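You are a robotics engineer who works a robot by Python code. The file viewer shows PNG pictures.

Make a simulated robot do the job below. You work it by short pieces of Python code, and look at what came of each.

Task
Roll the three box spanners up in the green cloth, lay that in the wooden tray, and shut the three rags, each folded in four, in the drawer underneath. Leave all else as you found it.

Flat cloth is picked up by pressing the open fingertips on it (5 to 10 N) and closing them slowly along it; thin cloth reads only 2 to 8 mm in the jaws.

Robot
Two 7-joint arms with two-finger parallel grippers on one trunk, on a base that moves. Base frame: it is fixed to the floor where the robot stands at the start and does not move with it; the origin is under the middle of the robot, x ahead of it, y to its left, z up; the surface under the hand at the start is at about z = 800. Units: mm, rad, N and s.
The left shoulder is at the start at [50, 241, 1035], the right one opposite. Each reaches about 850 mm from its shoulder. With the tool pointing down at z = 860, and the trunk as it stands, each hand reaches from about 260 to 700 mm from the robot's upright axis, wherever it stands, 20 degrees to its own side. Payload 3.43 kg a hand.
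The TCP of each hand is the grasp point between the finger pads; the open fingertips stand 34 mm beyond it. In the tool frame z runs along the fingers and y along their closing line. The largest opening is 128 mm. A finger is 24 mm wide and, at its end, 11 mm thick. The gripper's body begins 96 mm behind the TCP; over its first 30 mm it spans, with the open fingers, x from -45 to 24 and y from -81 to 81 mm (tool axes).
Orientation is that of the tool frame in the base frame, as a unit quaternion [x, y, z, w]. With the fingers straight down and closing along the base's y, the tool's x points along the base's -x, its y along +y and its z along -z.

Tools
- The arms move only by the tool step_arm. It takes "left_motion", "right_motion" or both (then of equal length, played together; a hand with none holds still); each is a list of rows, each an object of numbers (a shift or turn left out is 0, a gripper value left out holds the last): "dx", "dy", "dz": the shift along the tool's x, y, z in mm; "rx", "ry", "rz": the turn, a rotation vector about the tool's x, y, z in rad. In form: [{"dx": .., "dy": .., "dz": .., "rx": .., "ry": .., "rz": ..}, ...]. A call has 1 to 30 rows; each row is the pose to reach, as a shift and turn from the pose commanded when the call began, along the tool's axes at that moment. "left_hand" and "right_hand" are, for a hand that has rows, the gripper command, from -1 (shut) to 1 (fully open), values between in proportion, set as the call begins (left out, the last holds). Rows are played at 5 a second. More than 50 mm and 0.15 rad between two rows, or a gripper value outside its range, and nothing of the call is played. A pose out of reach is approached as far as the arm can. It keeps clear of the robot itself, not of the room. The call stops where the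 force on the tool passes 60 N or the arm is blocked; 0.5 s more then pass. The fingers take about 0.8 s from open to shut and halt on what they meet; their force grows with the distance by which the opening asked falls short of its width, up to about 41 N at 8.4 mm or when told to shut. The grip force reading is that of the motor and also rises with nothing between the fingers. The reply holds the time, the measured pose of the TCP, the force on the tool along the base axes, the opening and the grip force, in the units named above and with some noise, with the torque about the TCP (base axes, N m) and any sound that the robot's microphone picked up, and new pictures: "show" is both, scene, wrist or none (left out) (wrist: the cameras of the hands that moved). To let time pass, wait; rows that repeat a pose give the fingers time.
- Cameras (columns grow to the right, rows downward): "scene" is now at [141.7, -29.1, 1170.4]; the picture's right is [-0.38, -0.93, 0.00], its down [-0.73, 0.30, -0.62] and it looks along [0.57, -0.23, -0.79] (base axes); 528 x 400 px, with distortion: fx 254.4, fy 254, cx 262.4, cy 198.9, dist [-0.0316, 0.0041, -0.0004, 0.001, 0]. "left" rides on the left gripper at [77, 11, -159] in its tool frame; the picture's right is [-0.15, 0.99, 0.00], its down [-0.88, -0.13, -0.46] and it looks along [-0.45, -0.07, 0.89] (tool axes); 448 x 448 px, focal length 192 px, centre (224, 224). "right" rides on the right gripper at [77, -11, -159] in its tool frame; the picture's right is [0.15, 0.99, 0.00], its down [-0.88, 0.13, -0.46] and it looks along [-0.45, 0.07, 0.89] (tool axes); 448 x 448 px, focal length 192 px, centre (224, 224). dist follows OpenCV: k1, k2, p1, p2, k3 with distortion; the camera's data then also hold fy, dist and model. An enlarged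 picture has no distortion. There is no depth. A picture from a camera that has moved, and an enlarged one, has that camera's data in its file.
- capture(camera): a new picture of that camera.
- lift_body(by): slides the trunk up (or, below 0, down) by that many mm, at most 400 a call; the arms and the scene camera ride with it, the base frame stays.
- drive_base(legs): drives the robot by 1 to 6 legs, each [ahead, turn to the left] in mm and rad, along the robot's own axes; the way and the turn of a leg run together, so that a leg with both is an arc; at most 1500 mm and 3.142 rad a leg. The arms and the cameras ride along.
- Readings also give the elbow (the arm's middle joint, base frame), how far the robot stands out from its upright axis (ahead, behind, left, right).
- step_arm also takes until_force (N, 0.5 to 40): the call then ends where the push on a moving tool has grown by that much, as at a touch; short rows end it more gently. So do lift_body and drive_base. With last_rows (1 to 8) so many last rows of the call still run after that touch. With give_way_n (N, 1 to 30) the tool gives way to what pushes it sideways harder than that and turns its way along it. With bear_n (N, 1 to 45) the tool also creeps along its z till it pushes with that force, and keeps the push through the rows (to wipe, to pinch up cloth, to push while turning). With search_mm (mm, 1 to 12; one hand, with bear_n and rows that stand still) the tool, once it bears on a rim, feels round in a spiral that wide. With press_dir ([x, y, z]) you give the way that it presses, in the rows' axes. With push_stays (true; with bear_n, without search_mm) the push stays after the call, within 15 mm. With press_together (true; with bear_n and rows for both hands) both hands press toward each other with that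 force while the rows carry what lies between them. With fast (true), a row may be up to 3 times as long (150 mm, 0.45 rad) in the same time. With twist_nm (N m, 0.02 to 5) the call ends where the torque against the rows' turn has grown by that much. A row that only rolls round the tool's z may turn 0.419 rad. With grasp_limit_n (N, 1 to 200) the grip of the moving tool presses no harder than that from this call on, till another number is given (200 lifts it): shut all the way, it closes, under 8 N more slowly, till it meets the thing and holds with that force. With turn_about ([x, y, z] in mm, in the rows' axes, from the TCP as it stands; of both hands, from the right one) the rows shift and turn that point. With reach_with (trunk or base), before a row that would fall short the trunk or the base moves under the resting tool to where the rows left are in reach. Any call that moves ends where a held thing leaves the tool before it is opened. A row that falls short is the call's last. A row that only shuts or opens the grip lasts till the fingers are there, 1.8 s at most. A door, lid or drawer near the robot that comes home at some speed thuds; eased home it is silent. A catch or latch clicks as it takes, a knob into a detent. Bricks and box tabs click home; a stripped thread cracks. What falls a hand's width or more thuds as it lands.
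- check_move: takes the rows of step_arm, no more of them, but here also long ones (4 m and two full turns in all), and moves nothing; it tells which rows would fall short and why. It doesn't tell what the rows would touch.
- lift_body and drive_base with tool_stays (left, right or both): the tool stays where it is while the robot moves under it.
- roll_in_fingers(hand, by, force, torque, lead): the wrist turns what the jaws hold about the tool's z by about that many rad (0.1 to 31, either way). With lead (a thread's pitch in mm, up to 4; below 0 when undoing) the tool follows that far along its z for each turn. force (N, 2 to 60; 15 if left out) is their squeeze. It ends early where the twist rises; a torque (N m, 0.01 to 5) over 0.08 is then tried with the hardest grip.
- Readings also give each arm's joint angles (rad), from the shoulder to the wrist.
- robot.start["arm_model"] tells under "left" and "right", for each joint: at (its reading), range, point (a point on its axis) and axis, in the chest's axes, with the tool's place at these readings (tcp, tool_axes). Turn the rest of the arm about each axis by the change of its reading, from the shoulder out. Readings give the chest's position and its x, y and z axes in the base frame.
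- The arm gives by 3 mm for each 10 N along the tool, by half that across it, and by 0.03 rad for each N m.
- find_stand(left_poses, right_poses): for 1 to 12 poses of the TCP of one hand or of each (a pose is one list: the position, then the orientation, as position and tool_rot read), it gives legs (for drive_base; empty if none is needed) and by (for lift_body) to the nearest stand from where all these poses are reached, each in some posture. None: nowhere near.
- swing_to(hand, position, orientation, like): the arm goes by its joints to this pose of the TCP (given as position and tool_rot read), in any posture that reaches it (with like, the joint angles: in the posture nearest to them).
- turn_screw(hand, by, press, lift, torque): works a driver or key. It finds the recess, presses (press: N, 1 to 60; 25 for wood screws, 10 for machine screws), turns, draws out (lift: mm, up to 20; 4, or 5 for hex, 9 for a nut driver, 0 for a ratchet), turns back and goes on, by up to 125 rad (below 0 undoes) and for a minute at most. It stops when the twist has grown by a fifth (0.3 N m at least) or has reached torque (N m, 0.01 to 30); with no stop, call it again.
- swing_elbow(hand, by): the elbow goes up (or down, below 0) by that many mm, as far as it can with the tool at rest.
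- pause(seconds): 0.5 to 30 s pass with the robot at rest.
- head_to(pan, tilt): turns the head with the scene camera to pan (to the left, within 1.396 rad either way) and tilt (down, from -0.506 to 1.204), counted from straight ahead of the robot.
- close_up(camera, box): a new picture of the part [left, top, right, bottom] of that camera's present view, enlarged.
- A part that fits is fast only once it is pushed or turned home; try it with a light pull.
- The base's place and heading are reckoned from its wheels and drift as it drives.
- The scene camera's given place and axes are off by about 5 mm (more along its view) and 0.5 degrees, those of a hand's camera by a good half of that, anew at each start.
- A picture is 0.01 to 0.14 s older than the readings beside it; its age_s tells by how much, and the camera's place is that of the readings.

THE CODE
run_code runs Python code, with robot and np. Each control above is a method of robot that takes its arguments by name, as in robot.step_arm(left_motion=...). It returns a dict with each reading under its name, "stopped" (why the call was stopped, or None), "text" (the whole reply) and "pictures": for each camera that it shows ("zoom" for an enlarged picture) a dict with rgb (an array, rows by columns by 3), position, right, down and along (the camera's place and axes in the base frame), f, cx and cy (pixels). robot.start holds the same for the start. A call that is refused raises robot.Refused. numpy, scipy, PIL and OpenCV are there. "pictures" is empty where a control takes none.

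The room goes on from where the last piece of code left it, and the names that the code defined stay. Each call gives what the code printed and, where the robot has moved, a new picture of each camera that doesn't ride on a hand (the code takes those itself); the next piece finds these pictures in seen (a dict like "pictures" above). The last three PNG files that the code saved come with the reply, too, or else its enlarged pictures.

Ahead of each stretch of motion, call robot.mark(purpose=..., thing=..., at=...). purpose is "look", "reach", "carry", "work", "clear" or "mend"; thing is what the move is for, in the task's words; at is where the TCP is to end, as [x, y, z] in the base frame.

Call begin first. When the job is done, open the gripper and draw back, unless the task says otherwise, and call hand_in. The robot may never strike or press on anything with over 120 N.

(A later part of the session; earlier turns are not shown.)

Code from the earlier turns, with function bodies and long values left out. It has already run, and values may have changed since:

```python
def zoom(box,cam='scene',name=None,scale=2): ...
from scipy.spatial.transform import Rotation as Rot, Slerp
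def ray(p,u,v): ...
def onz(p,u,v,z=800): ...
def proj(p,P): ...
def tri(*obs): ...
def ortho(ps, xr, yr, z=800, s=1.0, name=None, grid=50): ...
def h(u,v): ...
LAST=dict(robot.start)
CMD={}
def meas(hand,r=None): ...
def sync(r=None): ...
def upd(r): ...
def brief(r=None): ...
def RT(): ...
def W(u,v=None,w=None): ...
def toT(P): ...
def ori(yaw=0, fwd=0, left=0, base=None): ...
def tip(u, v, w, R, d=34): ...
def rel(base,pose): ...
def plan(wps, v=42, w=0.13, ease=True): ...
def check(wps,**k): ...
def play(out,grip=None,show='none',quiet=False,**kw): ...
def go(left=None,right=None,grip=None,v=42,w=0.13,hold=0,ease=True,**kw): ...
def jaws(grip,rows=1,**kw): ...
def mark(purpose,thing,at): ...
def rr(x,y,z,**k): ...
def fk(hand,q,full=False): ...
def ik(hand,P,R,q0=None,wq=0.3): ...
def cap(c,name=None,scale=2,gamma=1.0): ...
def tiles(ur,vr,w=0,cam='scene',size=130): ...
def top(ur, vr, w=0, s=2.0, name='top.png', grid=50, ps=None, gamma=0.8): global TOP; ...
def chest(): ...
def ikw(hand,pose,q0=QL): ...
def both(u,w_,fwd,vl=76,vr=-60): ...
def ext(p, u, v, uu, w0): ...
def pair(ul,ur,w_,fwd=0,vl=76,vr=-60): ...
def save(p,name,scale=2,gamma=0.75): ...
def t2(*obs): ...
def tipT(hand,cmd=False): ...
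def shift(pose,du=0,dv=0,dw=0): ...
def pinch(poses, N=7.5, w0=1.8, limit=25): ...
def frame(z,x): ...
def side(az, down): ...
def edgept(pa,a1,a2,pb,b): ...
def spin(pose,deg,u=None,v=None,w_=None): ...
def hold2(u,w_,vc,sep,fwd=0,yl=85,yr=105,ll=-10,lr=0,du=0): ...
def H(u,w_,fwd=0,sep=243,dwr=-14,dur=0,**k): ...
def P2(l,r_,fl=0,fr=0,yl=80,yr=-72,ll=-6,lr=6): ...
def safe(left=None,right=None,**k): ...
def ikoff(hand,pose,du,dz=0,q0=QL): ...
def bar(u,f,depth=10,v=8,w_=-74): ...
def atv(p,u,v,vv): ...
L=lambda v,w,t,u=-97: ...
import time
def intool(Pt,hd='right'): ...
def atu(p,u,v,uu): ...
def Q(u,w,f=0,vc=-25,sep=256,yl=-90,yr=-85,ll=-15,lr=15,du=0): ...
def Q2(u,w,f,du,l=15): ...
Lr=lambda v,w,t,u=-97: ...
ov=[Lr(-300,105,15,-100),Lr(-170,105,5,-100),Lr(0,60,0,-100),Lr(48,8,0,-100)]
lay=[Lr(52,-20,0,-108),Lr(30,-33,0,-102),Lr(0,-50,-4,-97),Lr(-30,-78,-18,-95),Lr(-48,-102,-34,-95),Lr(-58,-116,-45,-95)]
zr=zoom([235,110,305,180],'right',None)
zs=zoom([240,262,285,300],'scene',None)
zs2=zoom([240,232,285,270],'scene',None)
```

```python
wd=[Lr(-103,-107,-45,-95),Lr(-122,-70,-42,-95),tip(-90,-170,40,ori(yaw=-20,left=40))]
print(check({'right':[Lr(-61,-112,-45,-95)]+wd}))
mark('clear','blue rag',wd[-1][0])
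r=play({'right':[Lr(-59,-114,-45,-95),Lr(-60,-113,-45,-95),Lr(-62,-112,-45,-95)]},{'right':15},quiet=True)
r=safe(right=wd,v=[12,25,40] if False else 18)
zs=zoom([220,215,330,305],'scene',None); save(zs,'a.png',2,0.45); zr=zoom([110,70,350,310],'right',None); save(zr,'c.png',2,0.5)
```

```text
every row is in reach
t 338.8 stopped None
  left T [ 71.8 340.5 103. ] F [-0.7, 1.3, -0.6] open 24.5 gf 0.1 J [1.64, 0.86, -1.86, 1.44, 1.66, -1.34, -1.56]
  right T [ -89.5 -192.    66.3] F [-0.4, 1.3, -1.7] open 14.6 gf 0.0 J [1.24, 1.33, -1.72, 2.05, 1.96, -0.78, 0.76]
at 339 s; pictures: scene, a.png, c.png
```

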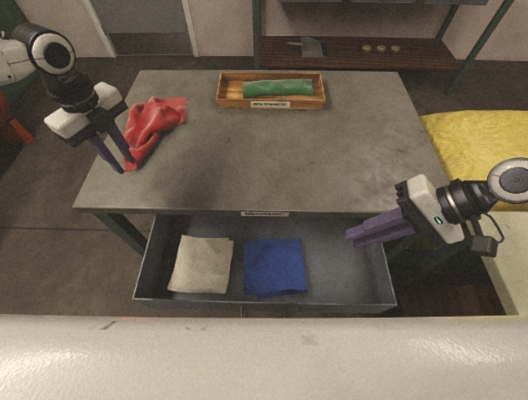

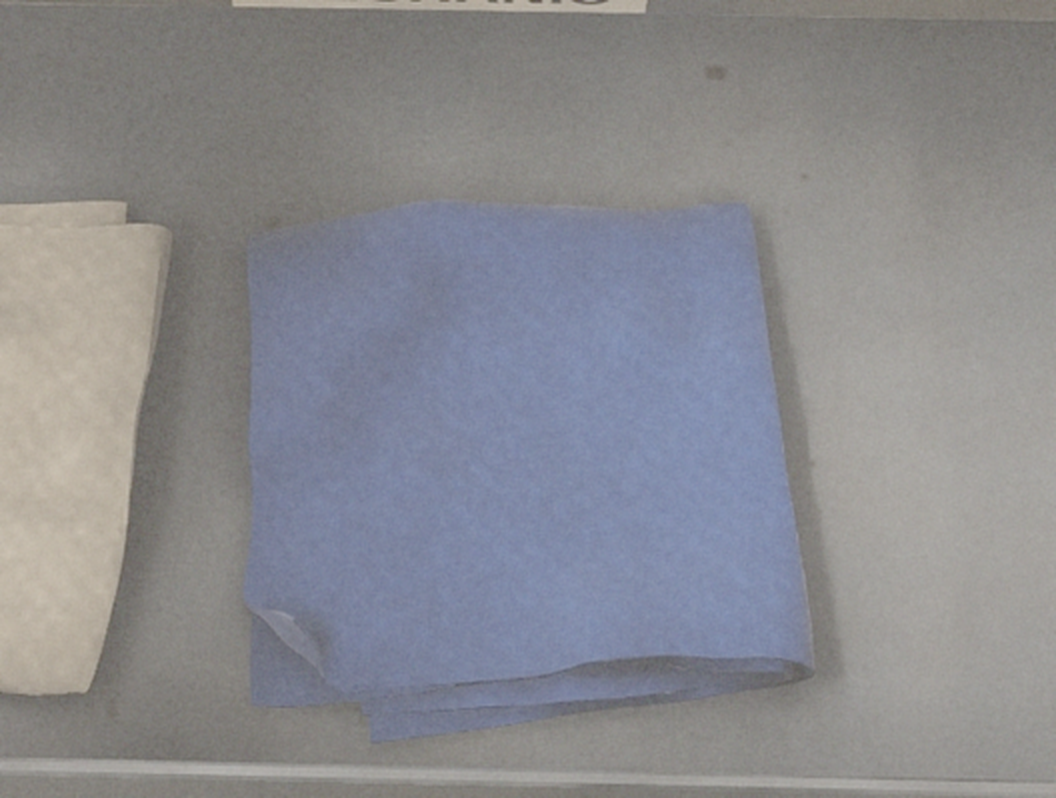

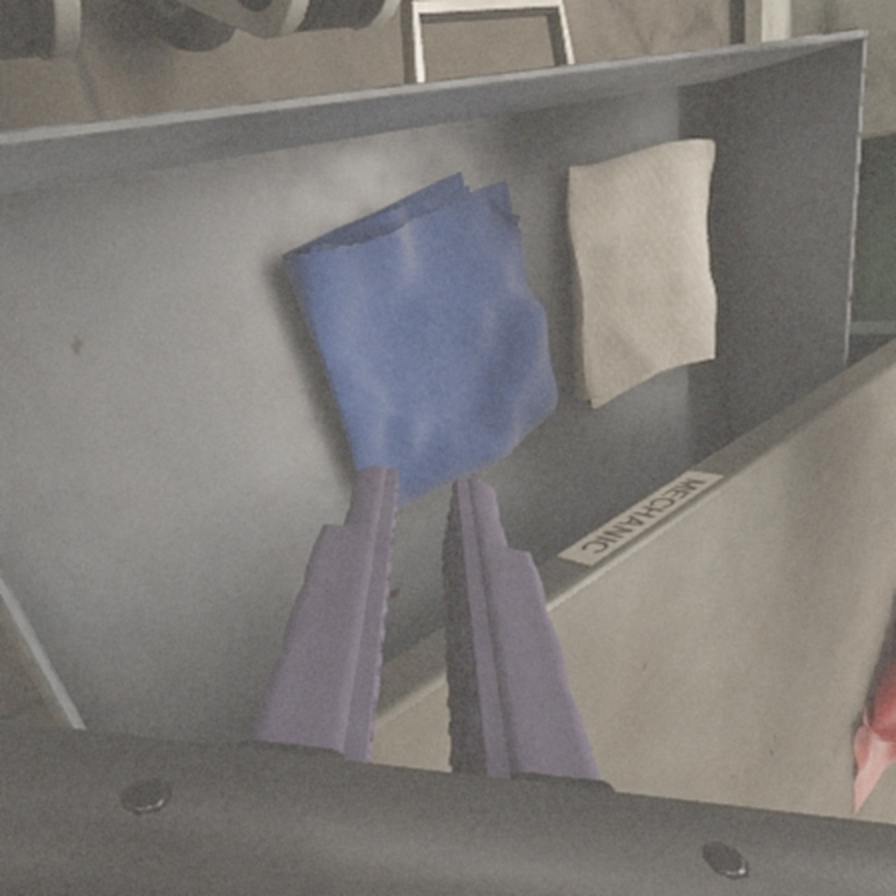

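```python
for nm,a,b in [('crease near',(813,672),(285,257)),('low corner',(372,742),(461,173)),('2nd corner',(252,706),(507,183)),('far corner',(248,240),(556,398)),('kink',(430,202),(510,455))]:
    print(nm,t2((zs,*a),(zr,*b)))
print(toT(onz(zs,*h(750,205),800-122)))
zl=zoom([200,60,320,180],'left',None); save(zl,'b.png',2,0.7)
zs=zoom([110,125,170,180],'scene',None); save(zs,'a.png',2,0.7)
top((80,260),(300,450),w=1.5,s=4,name='t.png',ps=zl,grid=20)
```

```text
crease near (array([-157.4, -100.6, -120.4]), array([0.9, 0.9]))
low corner (array([-177. ,   21.5, -126.5]), array([0.3, 0.3]))
2nd corner (array([-167.9,   55.4, -126.7]), array([0.1, 0.1]))
far corner (array([ -37.3,   64.4, -116.6]), array([3.5, 3.5]))
kink (array([ -22.7,    9. , -110. ]), array([0.2, 0.2]))
[ -15.7  -91.  -122. ]
at 339 s; pictures: b.png, a.png, t.png
```

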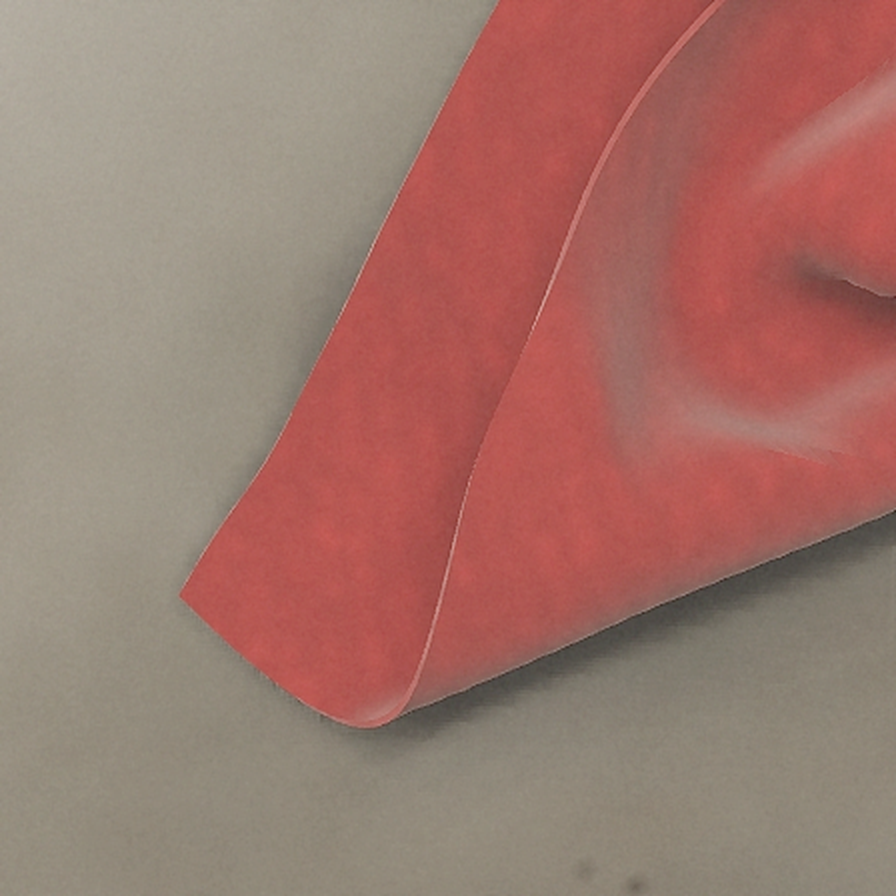

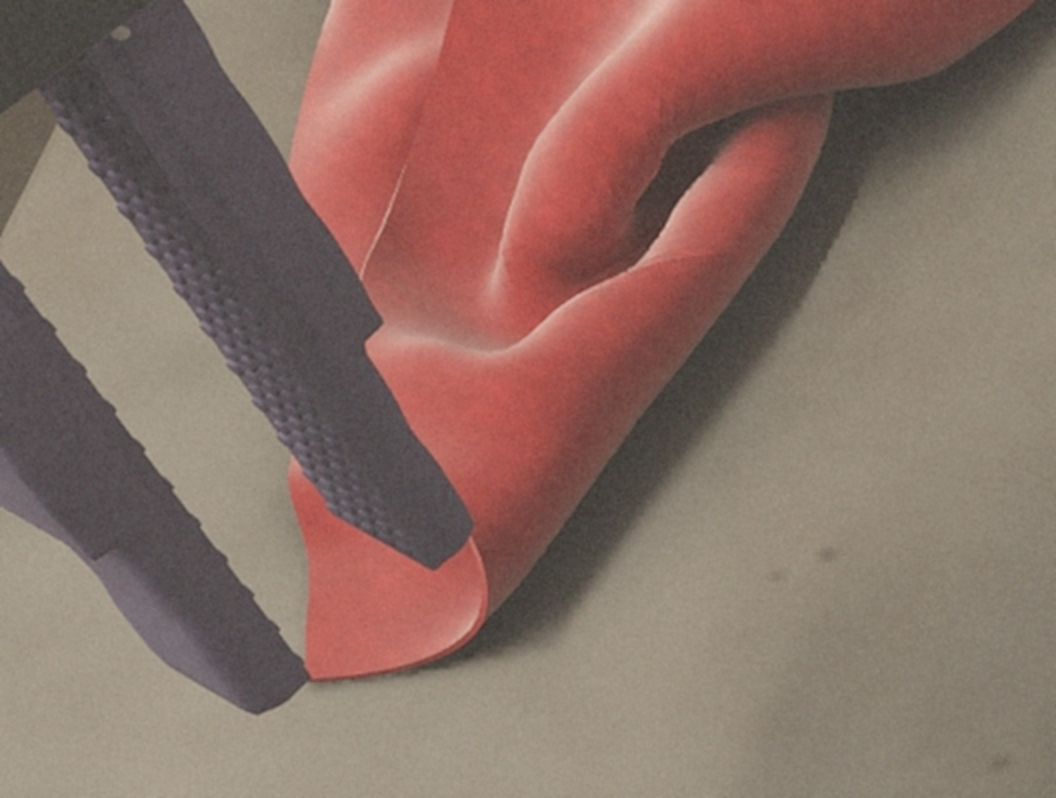

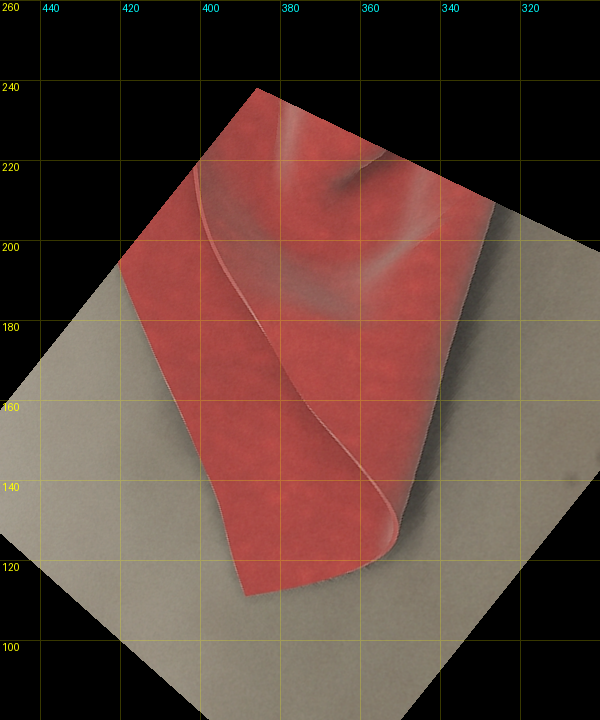

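```python
pA=tip(124.3,382.3,0,ori(yaw=-118))
rpre=tip(-10,-150,160,side(95,25))
rp=[tip(-70,-175,75,ori(yaw=-40,left=48)),tip(-35,-165,125,ori(yaw=-65,left=58))]
print(check({'left':[shift(pA,dw=25),shift(pA,dw=-2)]}))
mark('reach','red rag',pA[0])
r=safe(left=[shift(pA,dw=25),shift(pA,dw=5)],v=24,grip={'left':21},quiet=True)
F0=r['left_contact_force'][2]; print(F0,tipT('left'),r['left_opening'])
r=go(left=shift(pA,dw=-1.5),v=5,hold=1,quiet=True); print(r['left_contact_force'],tipT('left'))
zl=zoom([180,150,280,250],'left',None); save(zl,'b.png',2,0.7)
```

```text
every row is in reach
0.9 [126.7 382.1   3.1] 21.4
[-1.8, 1.7, 8.4] [127.3 382.    1.6]
at 341 s; pictures: scene, b.png
```

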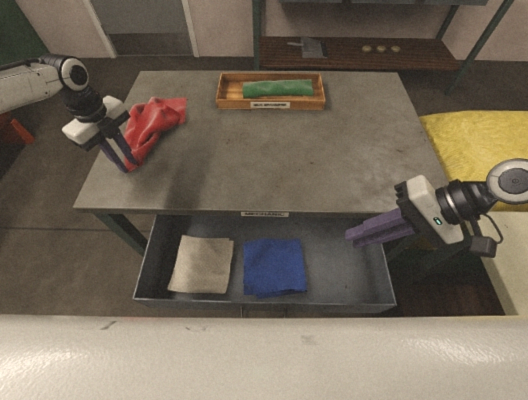

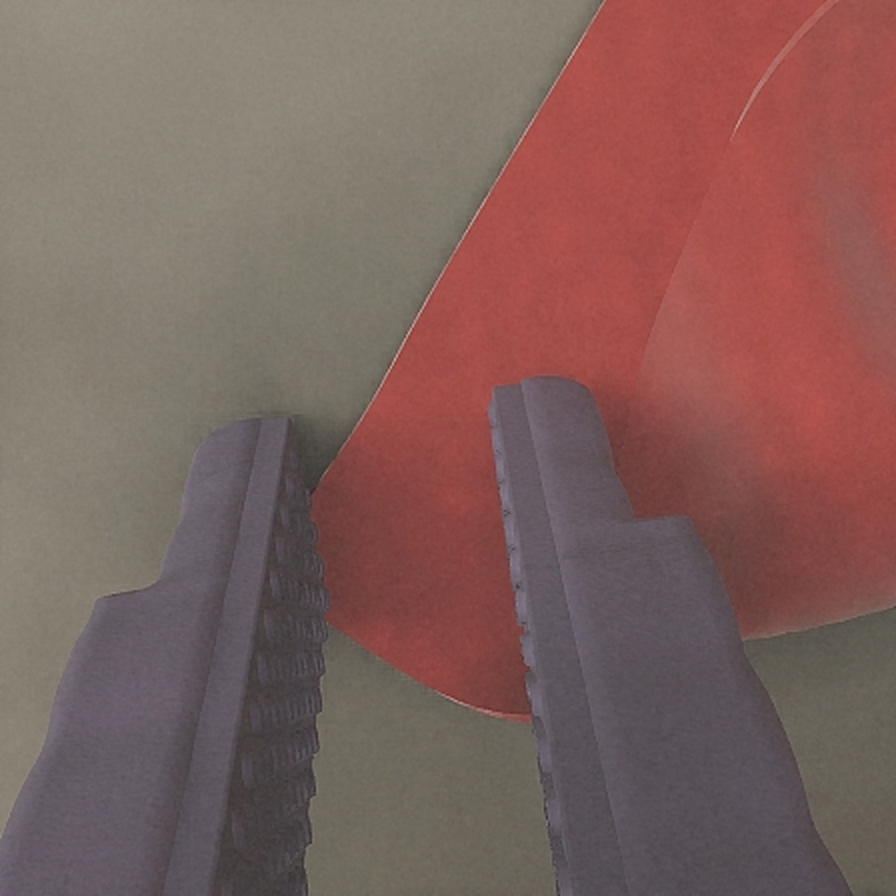

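```python
mark('work','red rag',pA[0])
r=jaws({'left':15.5},quiet=True); print(r['left_opening'])
r=jaws({'left':0})
zl=zoom([180,150,280,250],'left',None); save(zl,'b.png',2,0.7)
```

```text
15.3
t 343.2 stopped None
  left T [127.8 382.   35.7] F [0.9, -0.3, 7.1] open 2.0 gf 41.3 J [1.47, 0.68, -1.85, 0.95, 1.71, -1.24, -1.83]
  right T [ -89.8 -192.2   66.3] F [-0.9, 1.1, -1.1] open 14.6 gf 0.0 J [1.23, 1.33, -1.72, 2.05, 1.96, -0.77, 0.75]
at 343 s; pictures: scene, b.png
```

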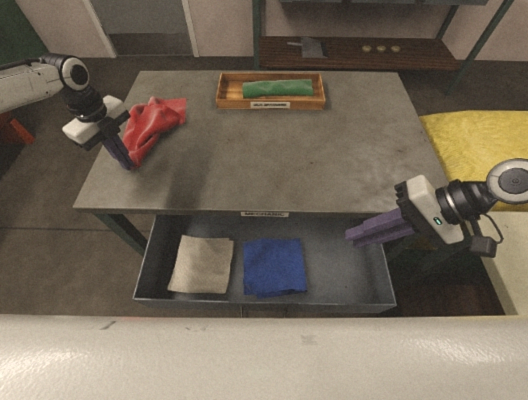

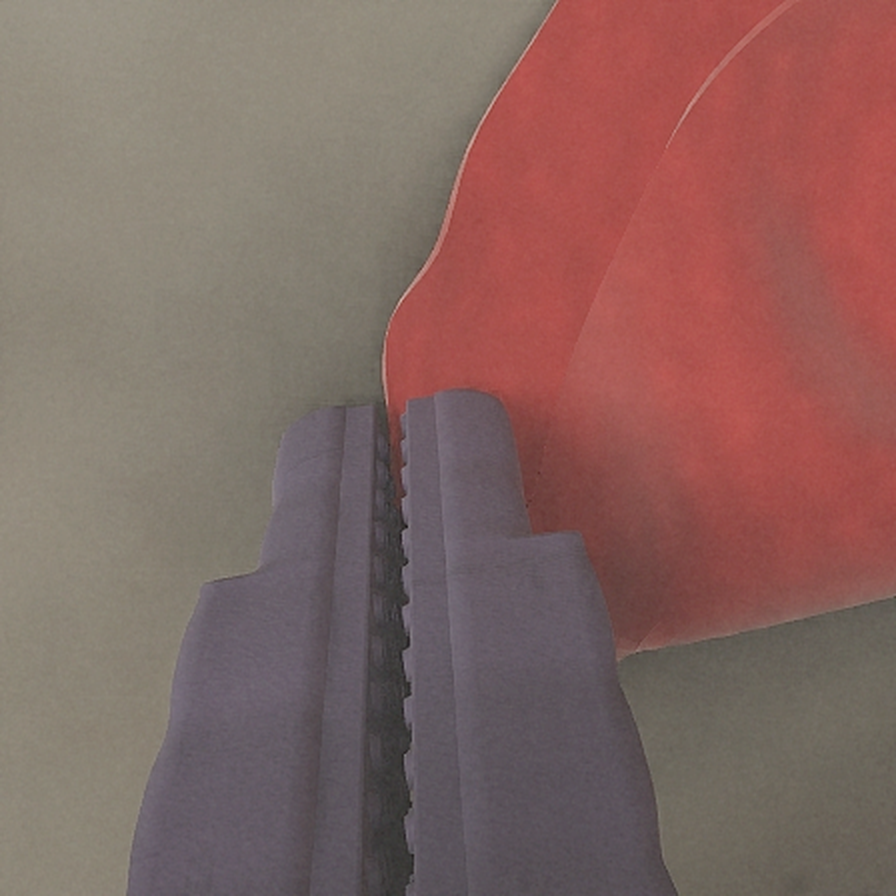

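```python
lift=[tip(122,372,80,ori(yaw=-118)),tip(95,310,240,ori(yaw=-112,left=5,fwd=5)),tip(45,170,385,ori(yaw=-105,left=12,fwd=10)),tip(25,110,410,ori(yaw=-100,left=15,fwd=10))]
rp=[tip(-80,-172,55,ori(yaw=-30,left=44)),tip(-55,-172,100,ori(yaw=-55,left=52)),tip(-25,-165,140,side(100,30)),tip(0,-150,160,side(98,22))]
print(check({'left':lift,'right':rp}))
```

```text
every row is in reach
at 343 s; pictures: scene
```

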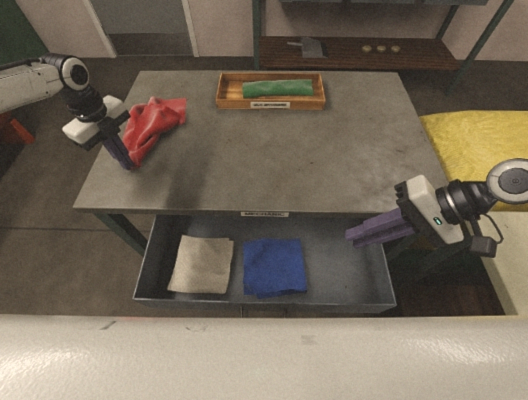

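```python
mark('work','red rag',lift[-1][0])
r=safe(left=lift,right=rp,v=30,w=0.12,grip={'right':28})
time.sleep(2)
p=cap('scene','s.png'); zr=cap('right','c.png'); zl=cap('left','b.png')
```

```text
t 347.5 stopped None
  left T [ 20.8 102.7 442.1] F [0.2, 0.9, -0.5] open 2.0 gf 41.0 J [2.37, 0.19, -1.83, 1.31, 2.05, -1.83, -0.77]
  right T [   5.3 -181.4  172.5] F [-2.8, -1.0, 1.8] open 27.5 gf 0.2 J [1.25, 1.1, -1.55, 1.5, 2.7, -1.2, 1.4]
at 351 s; pictures: scene, s.png, c.png, b.png
```

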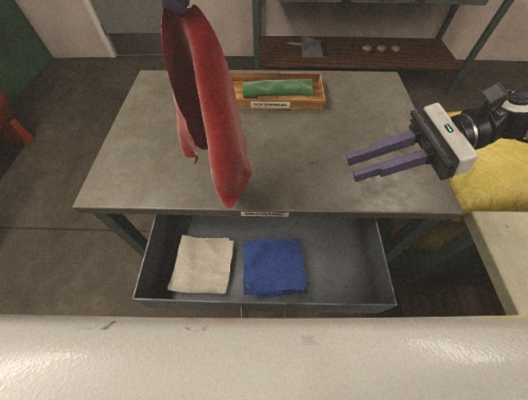

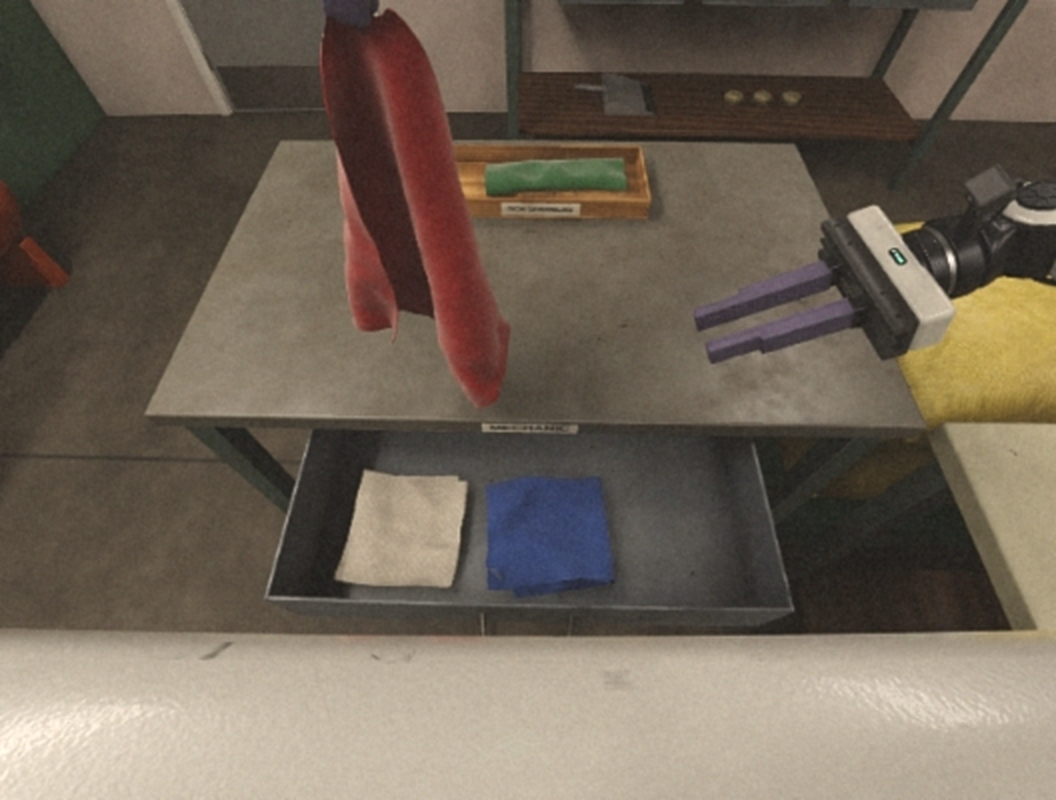

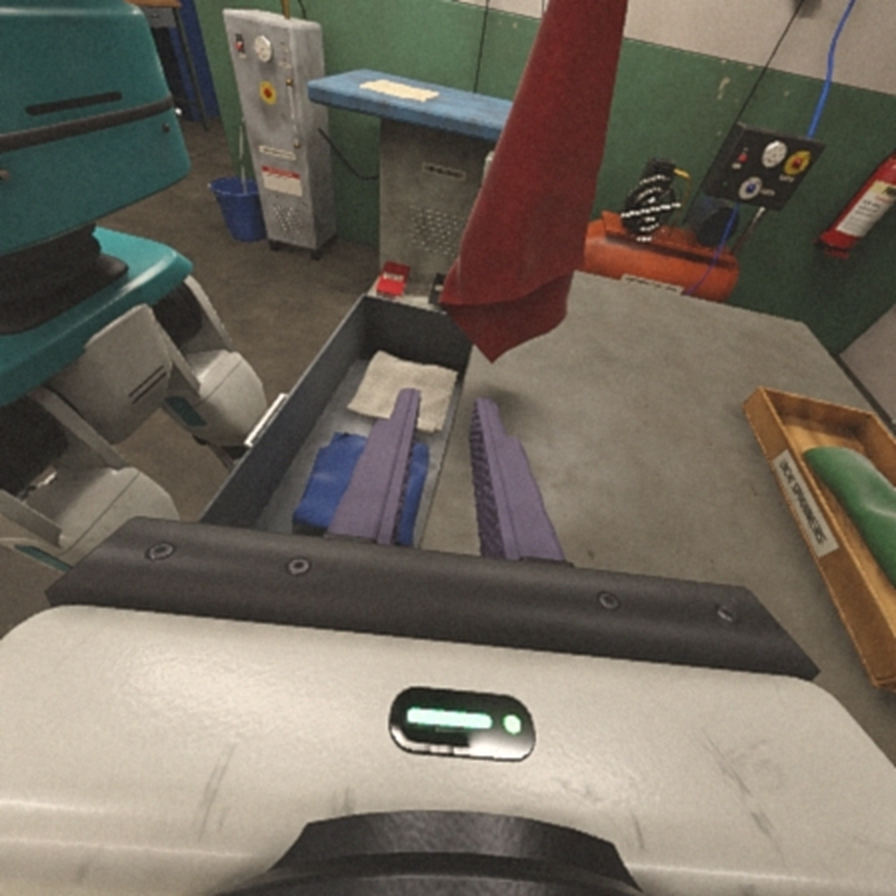

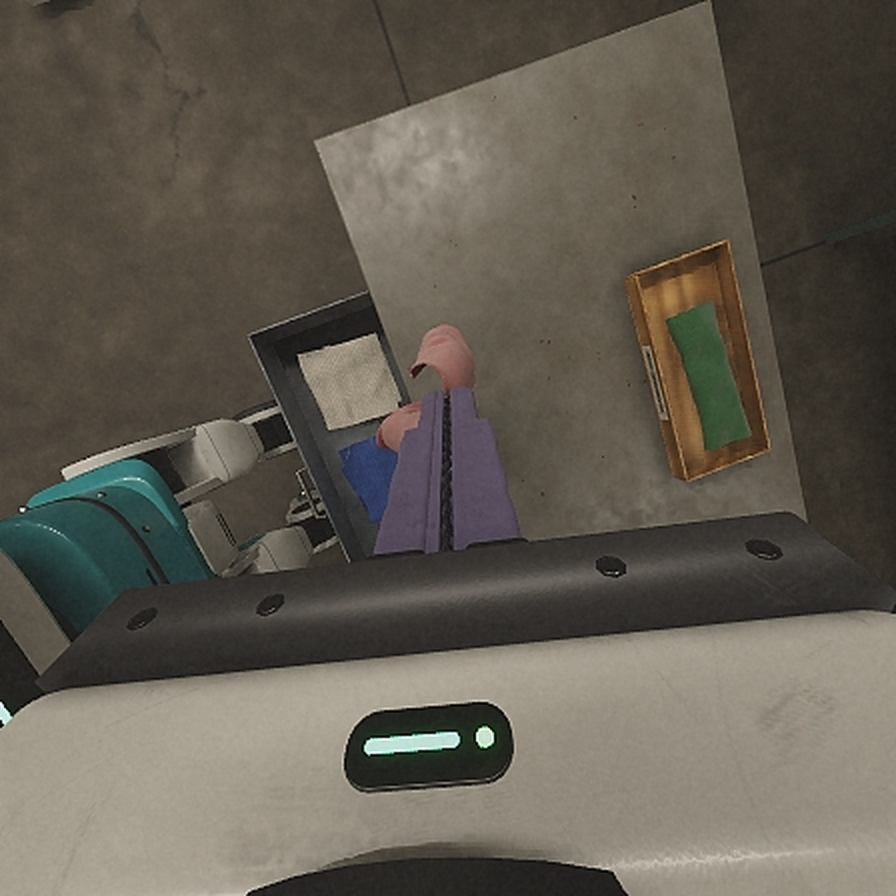

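```python
zs=zoom([160,110,280,215],'scene',None); zl=zoom([175,150,255,235],'left',None); zr=zoom([205,70,325,190],'right',None)
save(zs,'a.png',2,0.55); save(zl,'b.png',2,0.7); save(zr,'c.png',2,0.5)
```

```text
at 353 s; pictures: a.png, b.png, c.png
```

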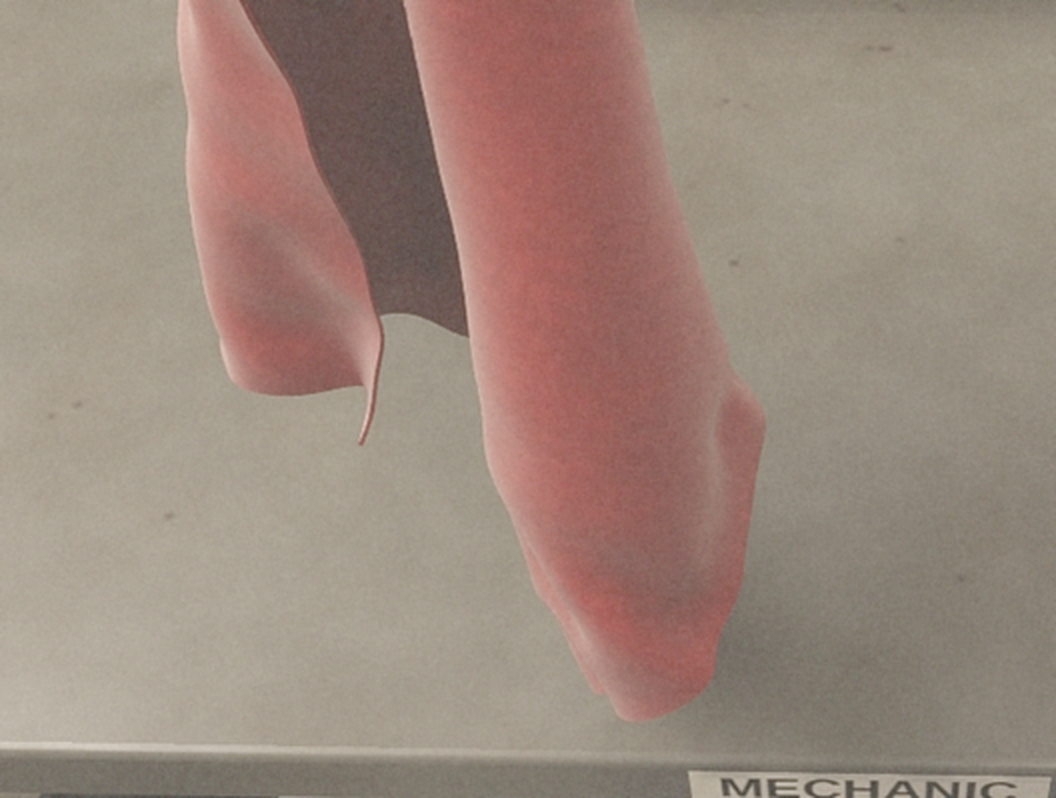

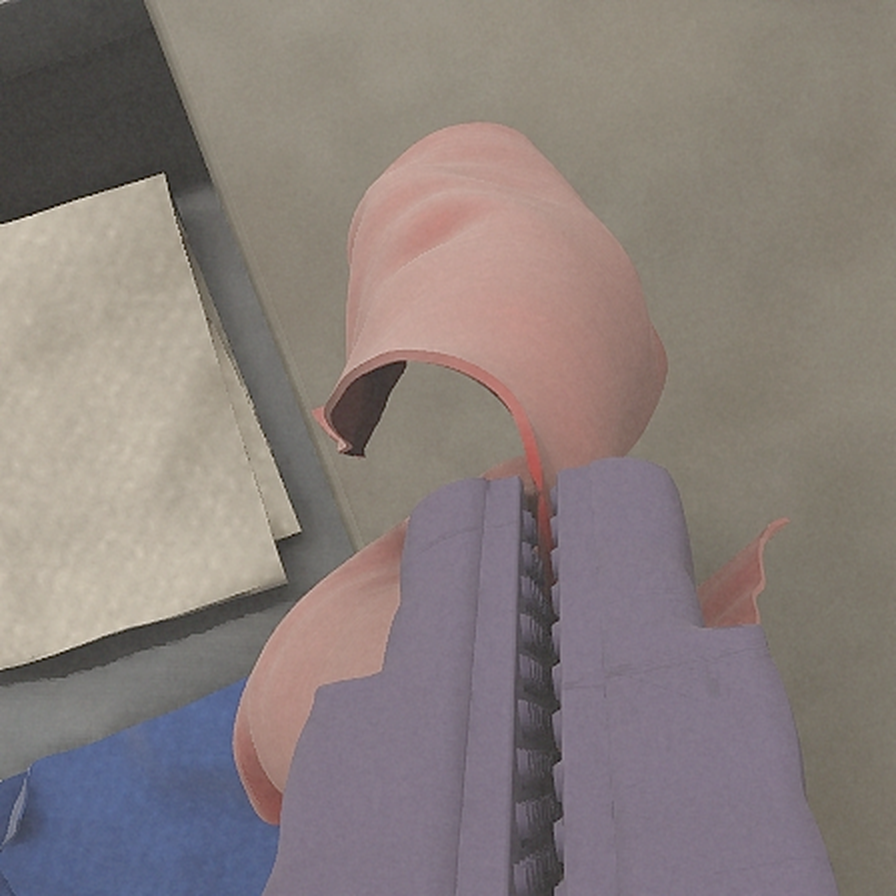

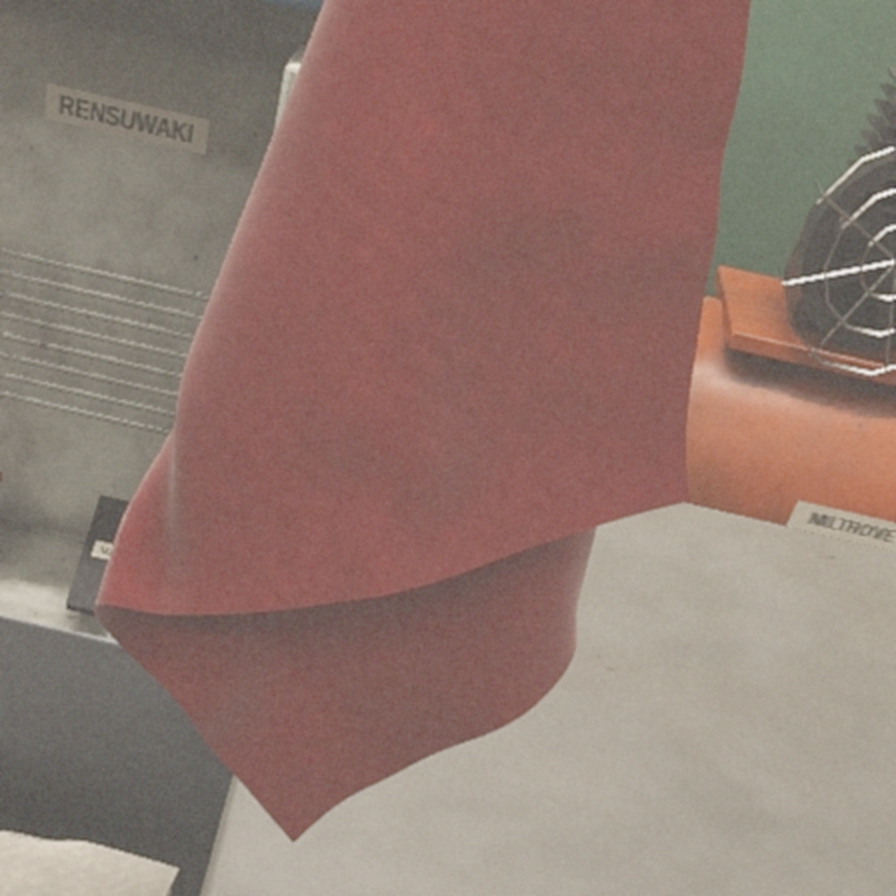

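```python
B,res=t2((zl,787,521),(zr,688,502)); print(B,res)
print('hem',edgept(zr,(688,502),(450,578),zl,(705,612)))
print('edge',edgept(zr,(686,490),(690,380),zl,(762,545)),edgept(zr,(692,370),(716,220),zl,(757,595)),edgept(zr,(692,370),(716,220),zl,(757,622)))
print('fold bottom',t2((zs,635,720),(zr,100,607)))
print('other',t2((zs,362,444),(zl,315,411)))
print(tipT('left'))
```

```text
[ 98.1  81.8 157.6] [0.8 0.8]
hem [ 75.3  67.5 151.1]
edge [ 88.2  81.  179.2] [ 78.7  75.7 211.4] [ 75.   72.5 224.5]
fold bottom (array([-45.7,  68.8, 100.5]), array([1., 1.]))
other (array([  6.9, 139.7, 144.5]), array([1.1, 1.1]))
[ 26.7 111.2 409.7]
at 353 s; pictures: none, as the robot has not moved
```

```python
A0=tipT('left'); ang=-102
l2=[spin(CMD['left'],ang*k/4,u=A0[0]+23*k/4,v=A0[1]-21*k/4) for k in (1,2,3,4)]
Rz=Rot.from_euler('z',ang,degrees=True)
Bp=np.array([A0[0]+23,A0[1]-21,A0[2]])+Rz.apply(B-A0); print(Bp)
Rg=side(29+ang+180,8)*Rot.from_euler('z',8,degrees=True)
zT=RT().inv().apply(Rg.apply([0,0,1]))
pre=tip(*(Bp-42*zT+[0,0,5]),Rg)
def lerp(a,b,t): return (a[0]+(b[0]-a[0])*t, a[1]*Rot.from_rotvec((a[1].inv()*b[1]).as_rotvec()*t))
r2=[lerp(CMD['right'],pre,t) for t in (0.15,0.4,0.7,1)]
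print(check({'left':l2,'right':r2}))
q=np.array(LAST['left_joint angles'])
for s_ in l2:
    o=ikw('left',s_,q); q=np.array(o[0]); print(q)
```

```text
[  6.   26.6 157.6]
every row is in reach
[ 2.3  0.3 -1.8  1.4  2.  -1.7 -1.1]
[ 2.3  0.4 -1.7  1.5  1.9 -1.7 -1.5]
[ 2.2  0.5 -1.6  1.5  1.9 -1.6 -2. ]
[ 2.1  0.5 -1.5  1.4  1.9 -1.7 -2.5]
at 356 s; pictures: scene
```

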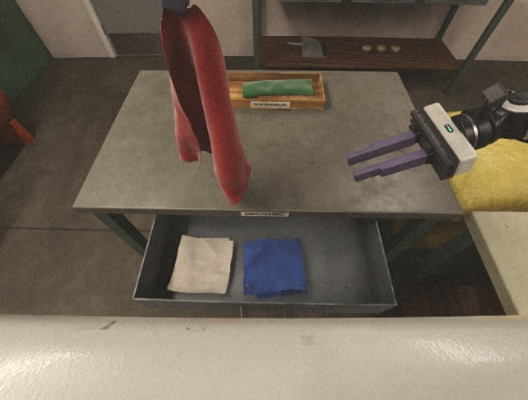

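```python
mark('reach','red rag',pre[0])
r=safe(left=l2,right=r2,v=24,w=0.1)
time.sleep(2.5)
zs=zoom([200,120,310,220],'scene',None); zr=zoom([180,120,280,220],'right',None)
save(zs,'a.png',2,0.6); save(zr,'c.png',2,0.55)
```

```text
t 360.4 stopped None
  left T [ 44.8  99.8 441.7] F [-0.2, 0.8, 0.3] open 1.7 gf 40.7 J [2.12, 0.49, -1.49, 1.42, 1.96, -1.65, -2.52]
  right T [ 28.1 -45.6 173.1] F [-1.1, -0.6, 2.0] open 27.5 gf 0.1 J [0.93, 0.63, -1.08, 1.23, 2.52, -1.34, 1.64]
at 363 s; pictures: scene, a.png, c.png
```

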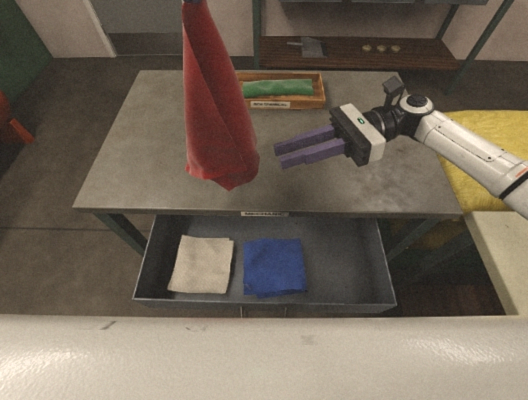

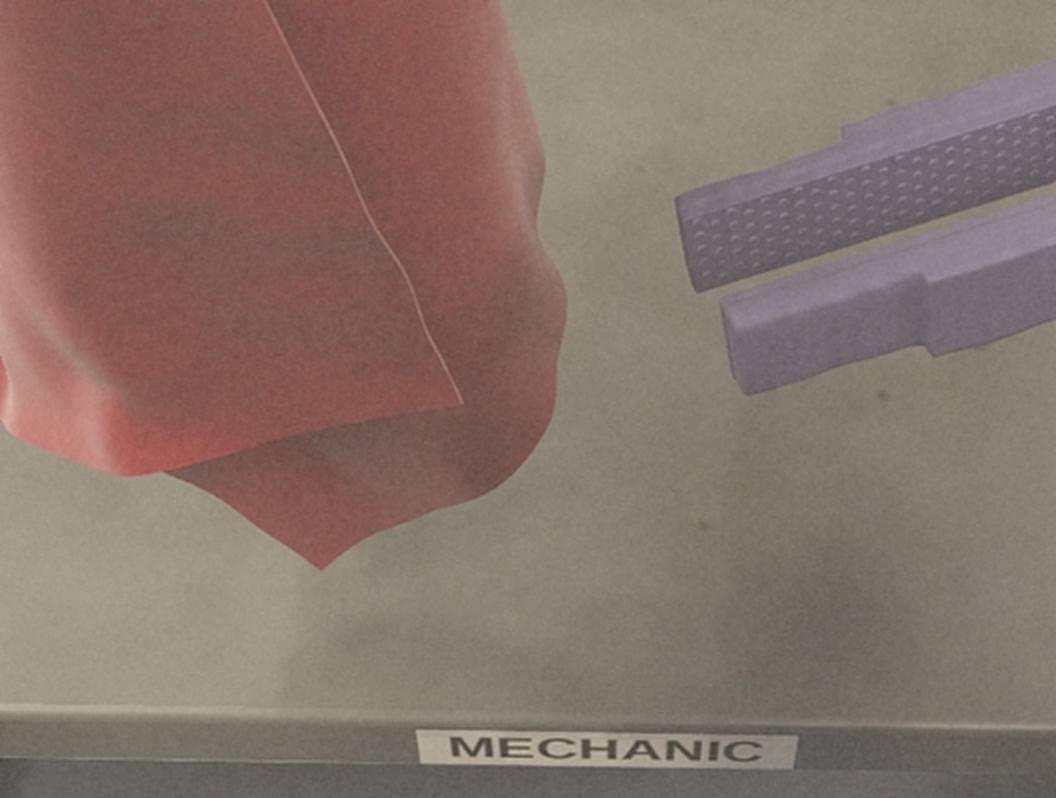

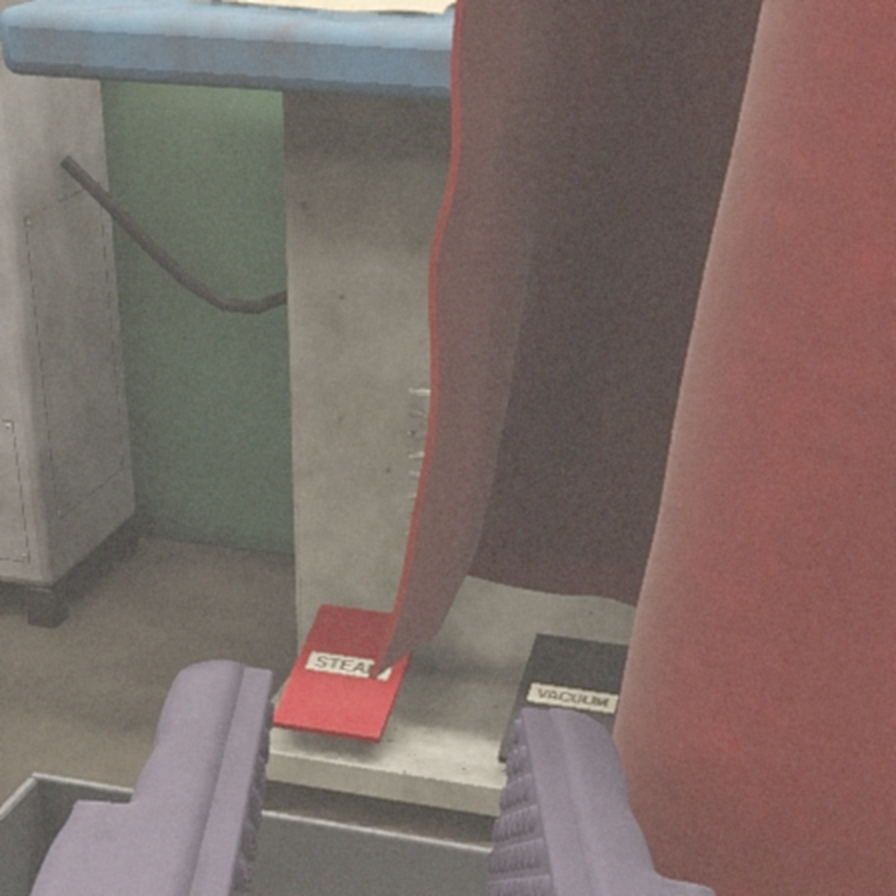

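```python
B,res=t2((zs,462,404),(zr,376,676)); print(B,res,intool(B))
for nm,q in dict(e1=edgept(zr,(395,612),(428,460),zs,(425,328)),e2=edgept(zr,(410,540),(432,420),zs,(405,270))).items(): print(nm,q.round(0),intool(q))
zs_=zoom([200,120,310,220],'scene',None); zr_=zoom([180,120,280,220],'right',None); save(zs_,'a.png',2,0.6); save(zr_,'c.png',2,0.55)
```

```text
[ -1.5  43.4 151.6] [0.7 0.7] [-8.5 -1.2 61.8]
e1 [  2.  51. 173.] [14.   1.5 64.6]
e2 [  4.  54. 190.] [31.4  1.9 64.9]
at 365 s; pictures: a.png, c.png
```

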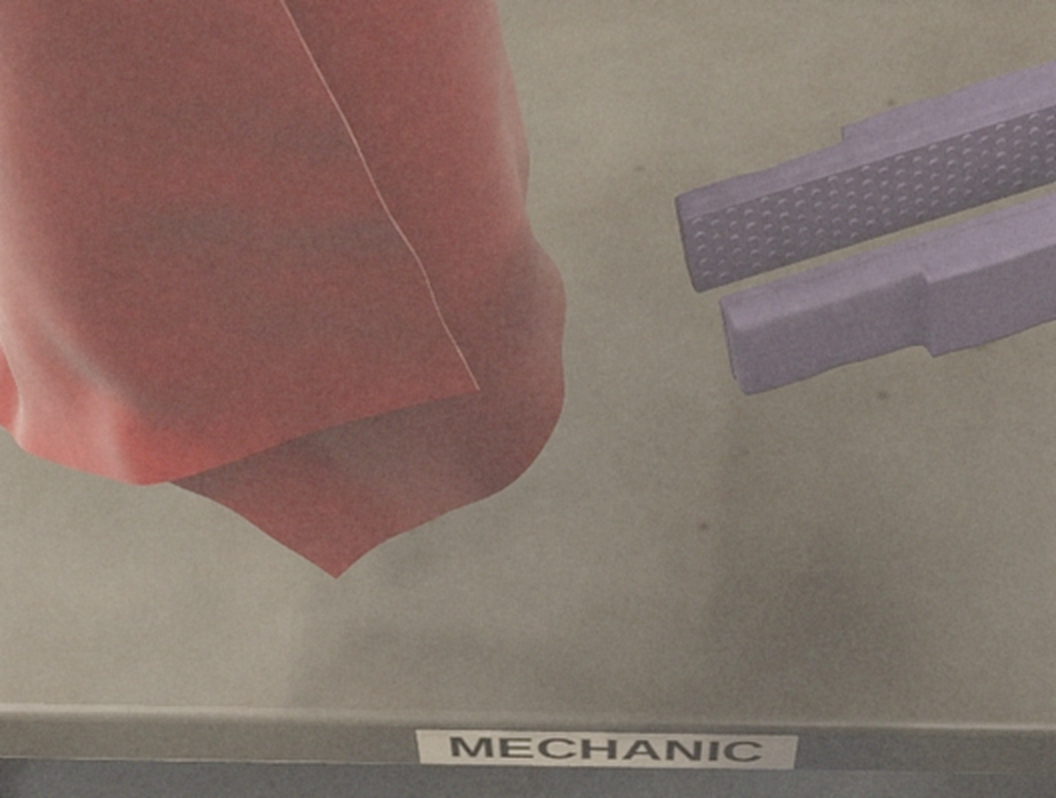

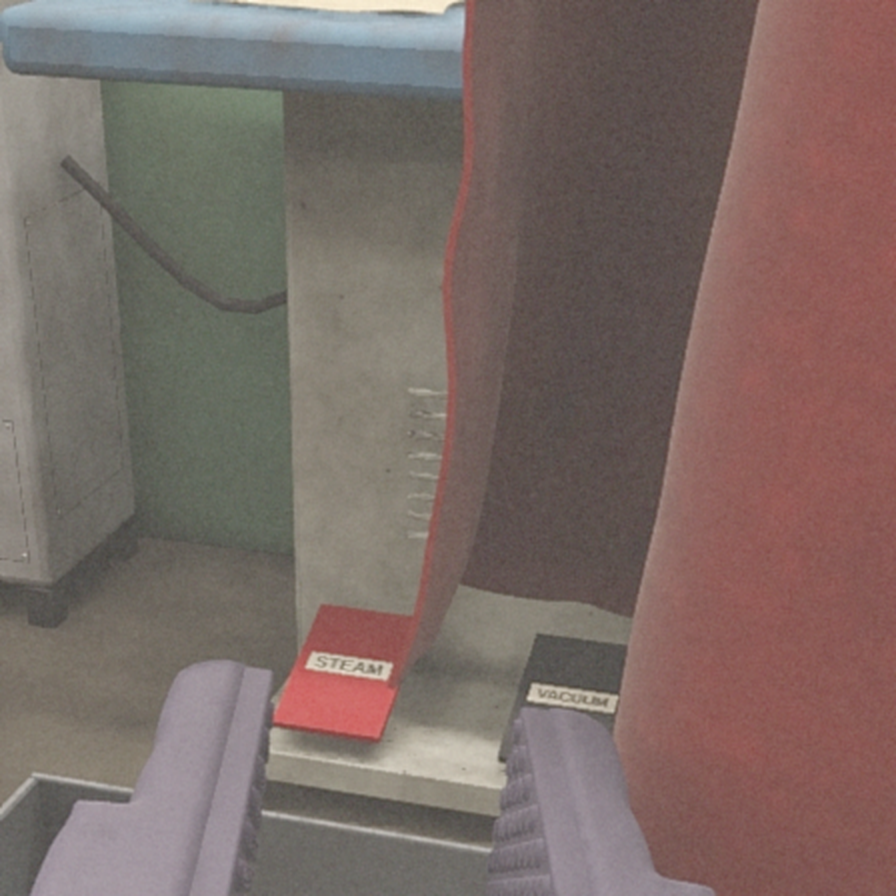

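```python
P_,R_=CMD['right']; g=(P_+R_.apply([-3,1.5,80]),R_)
mark('reach','red rag',g[0])
r=safe(right=g,v=17)
zs=zoom([200,120,310,220],'scene',None); zr=zoom([180,150,280,250],'right',None)
save(zs,'a.png',2,0.6); save(zr,'c.png',2,0.55)
```

```text
t 367.0 stopped None
  left T [ 44.8  99.7 441.4] F [-0.8, 0.8, 0.7] open 1.7 gf 40.6 J [2.12, 0.49, -1.48, 1.42, 1.96, -1.65, -2.52]
  right T [  6.6  30.6 159.1] F [-0.2, -2.5, 2.7] open 27.5 gf 0.0 J [0.89, 0.52, -1.11, 1.31, 2.45, -1.17, 1.68]
at 367 s; pictures: scene, a.png, c.png
```

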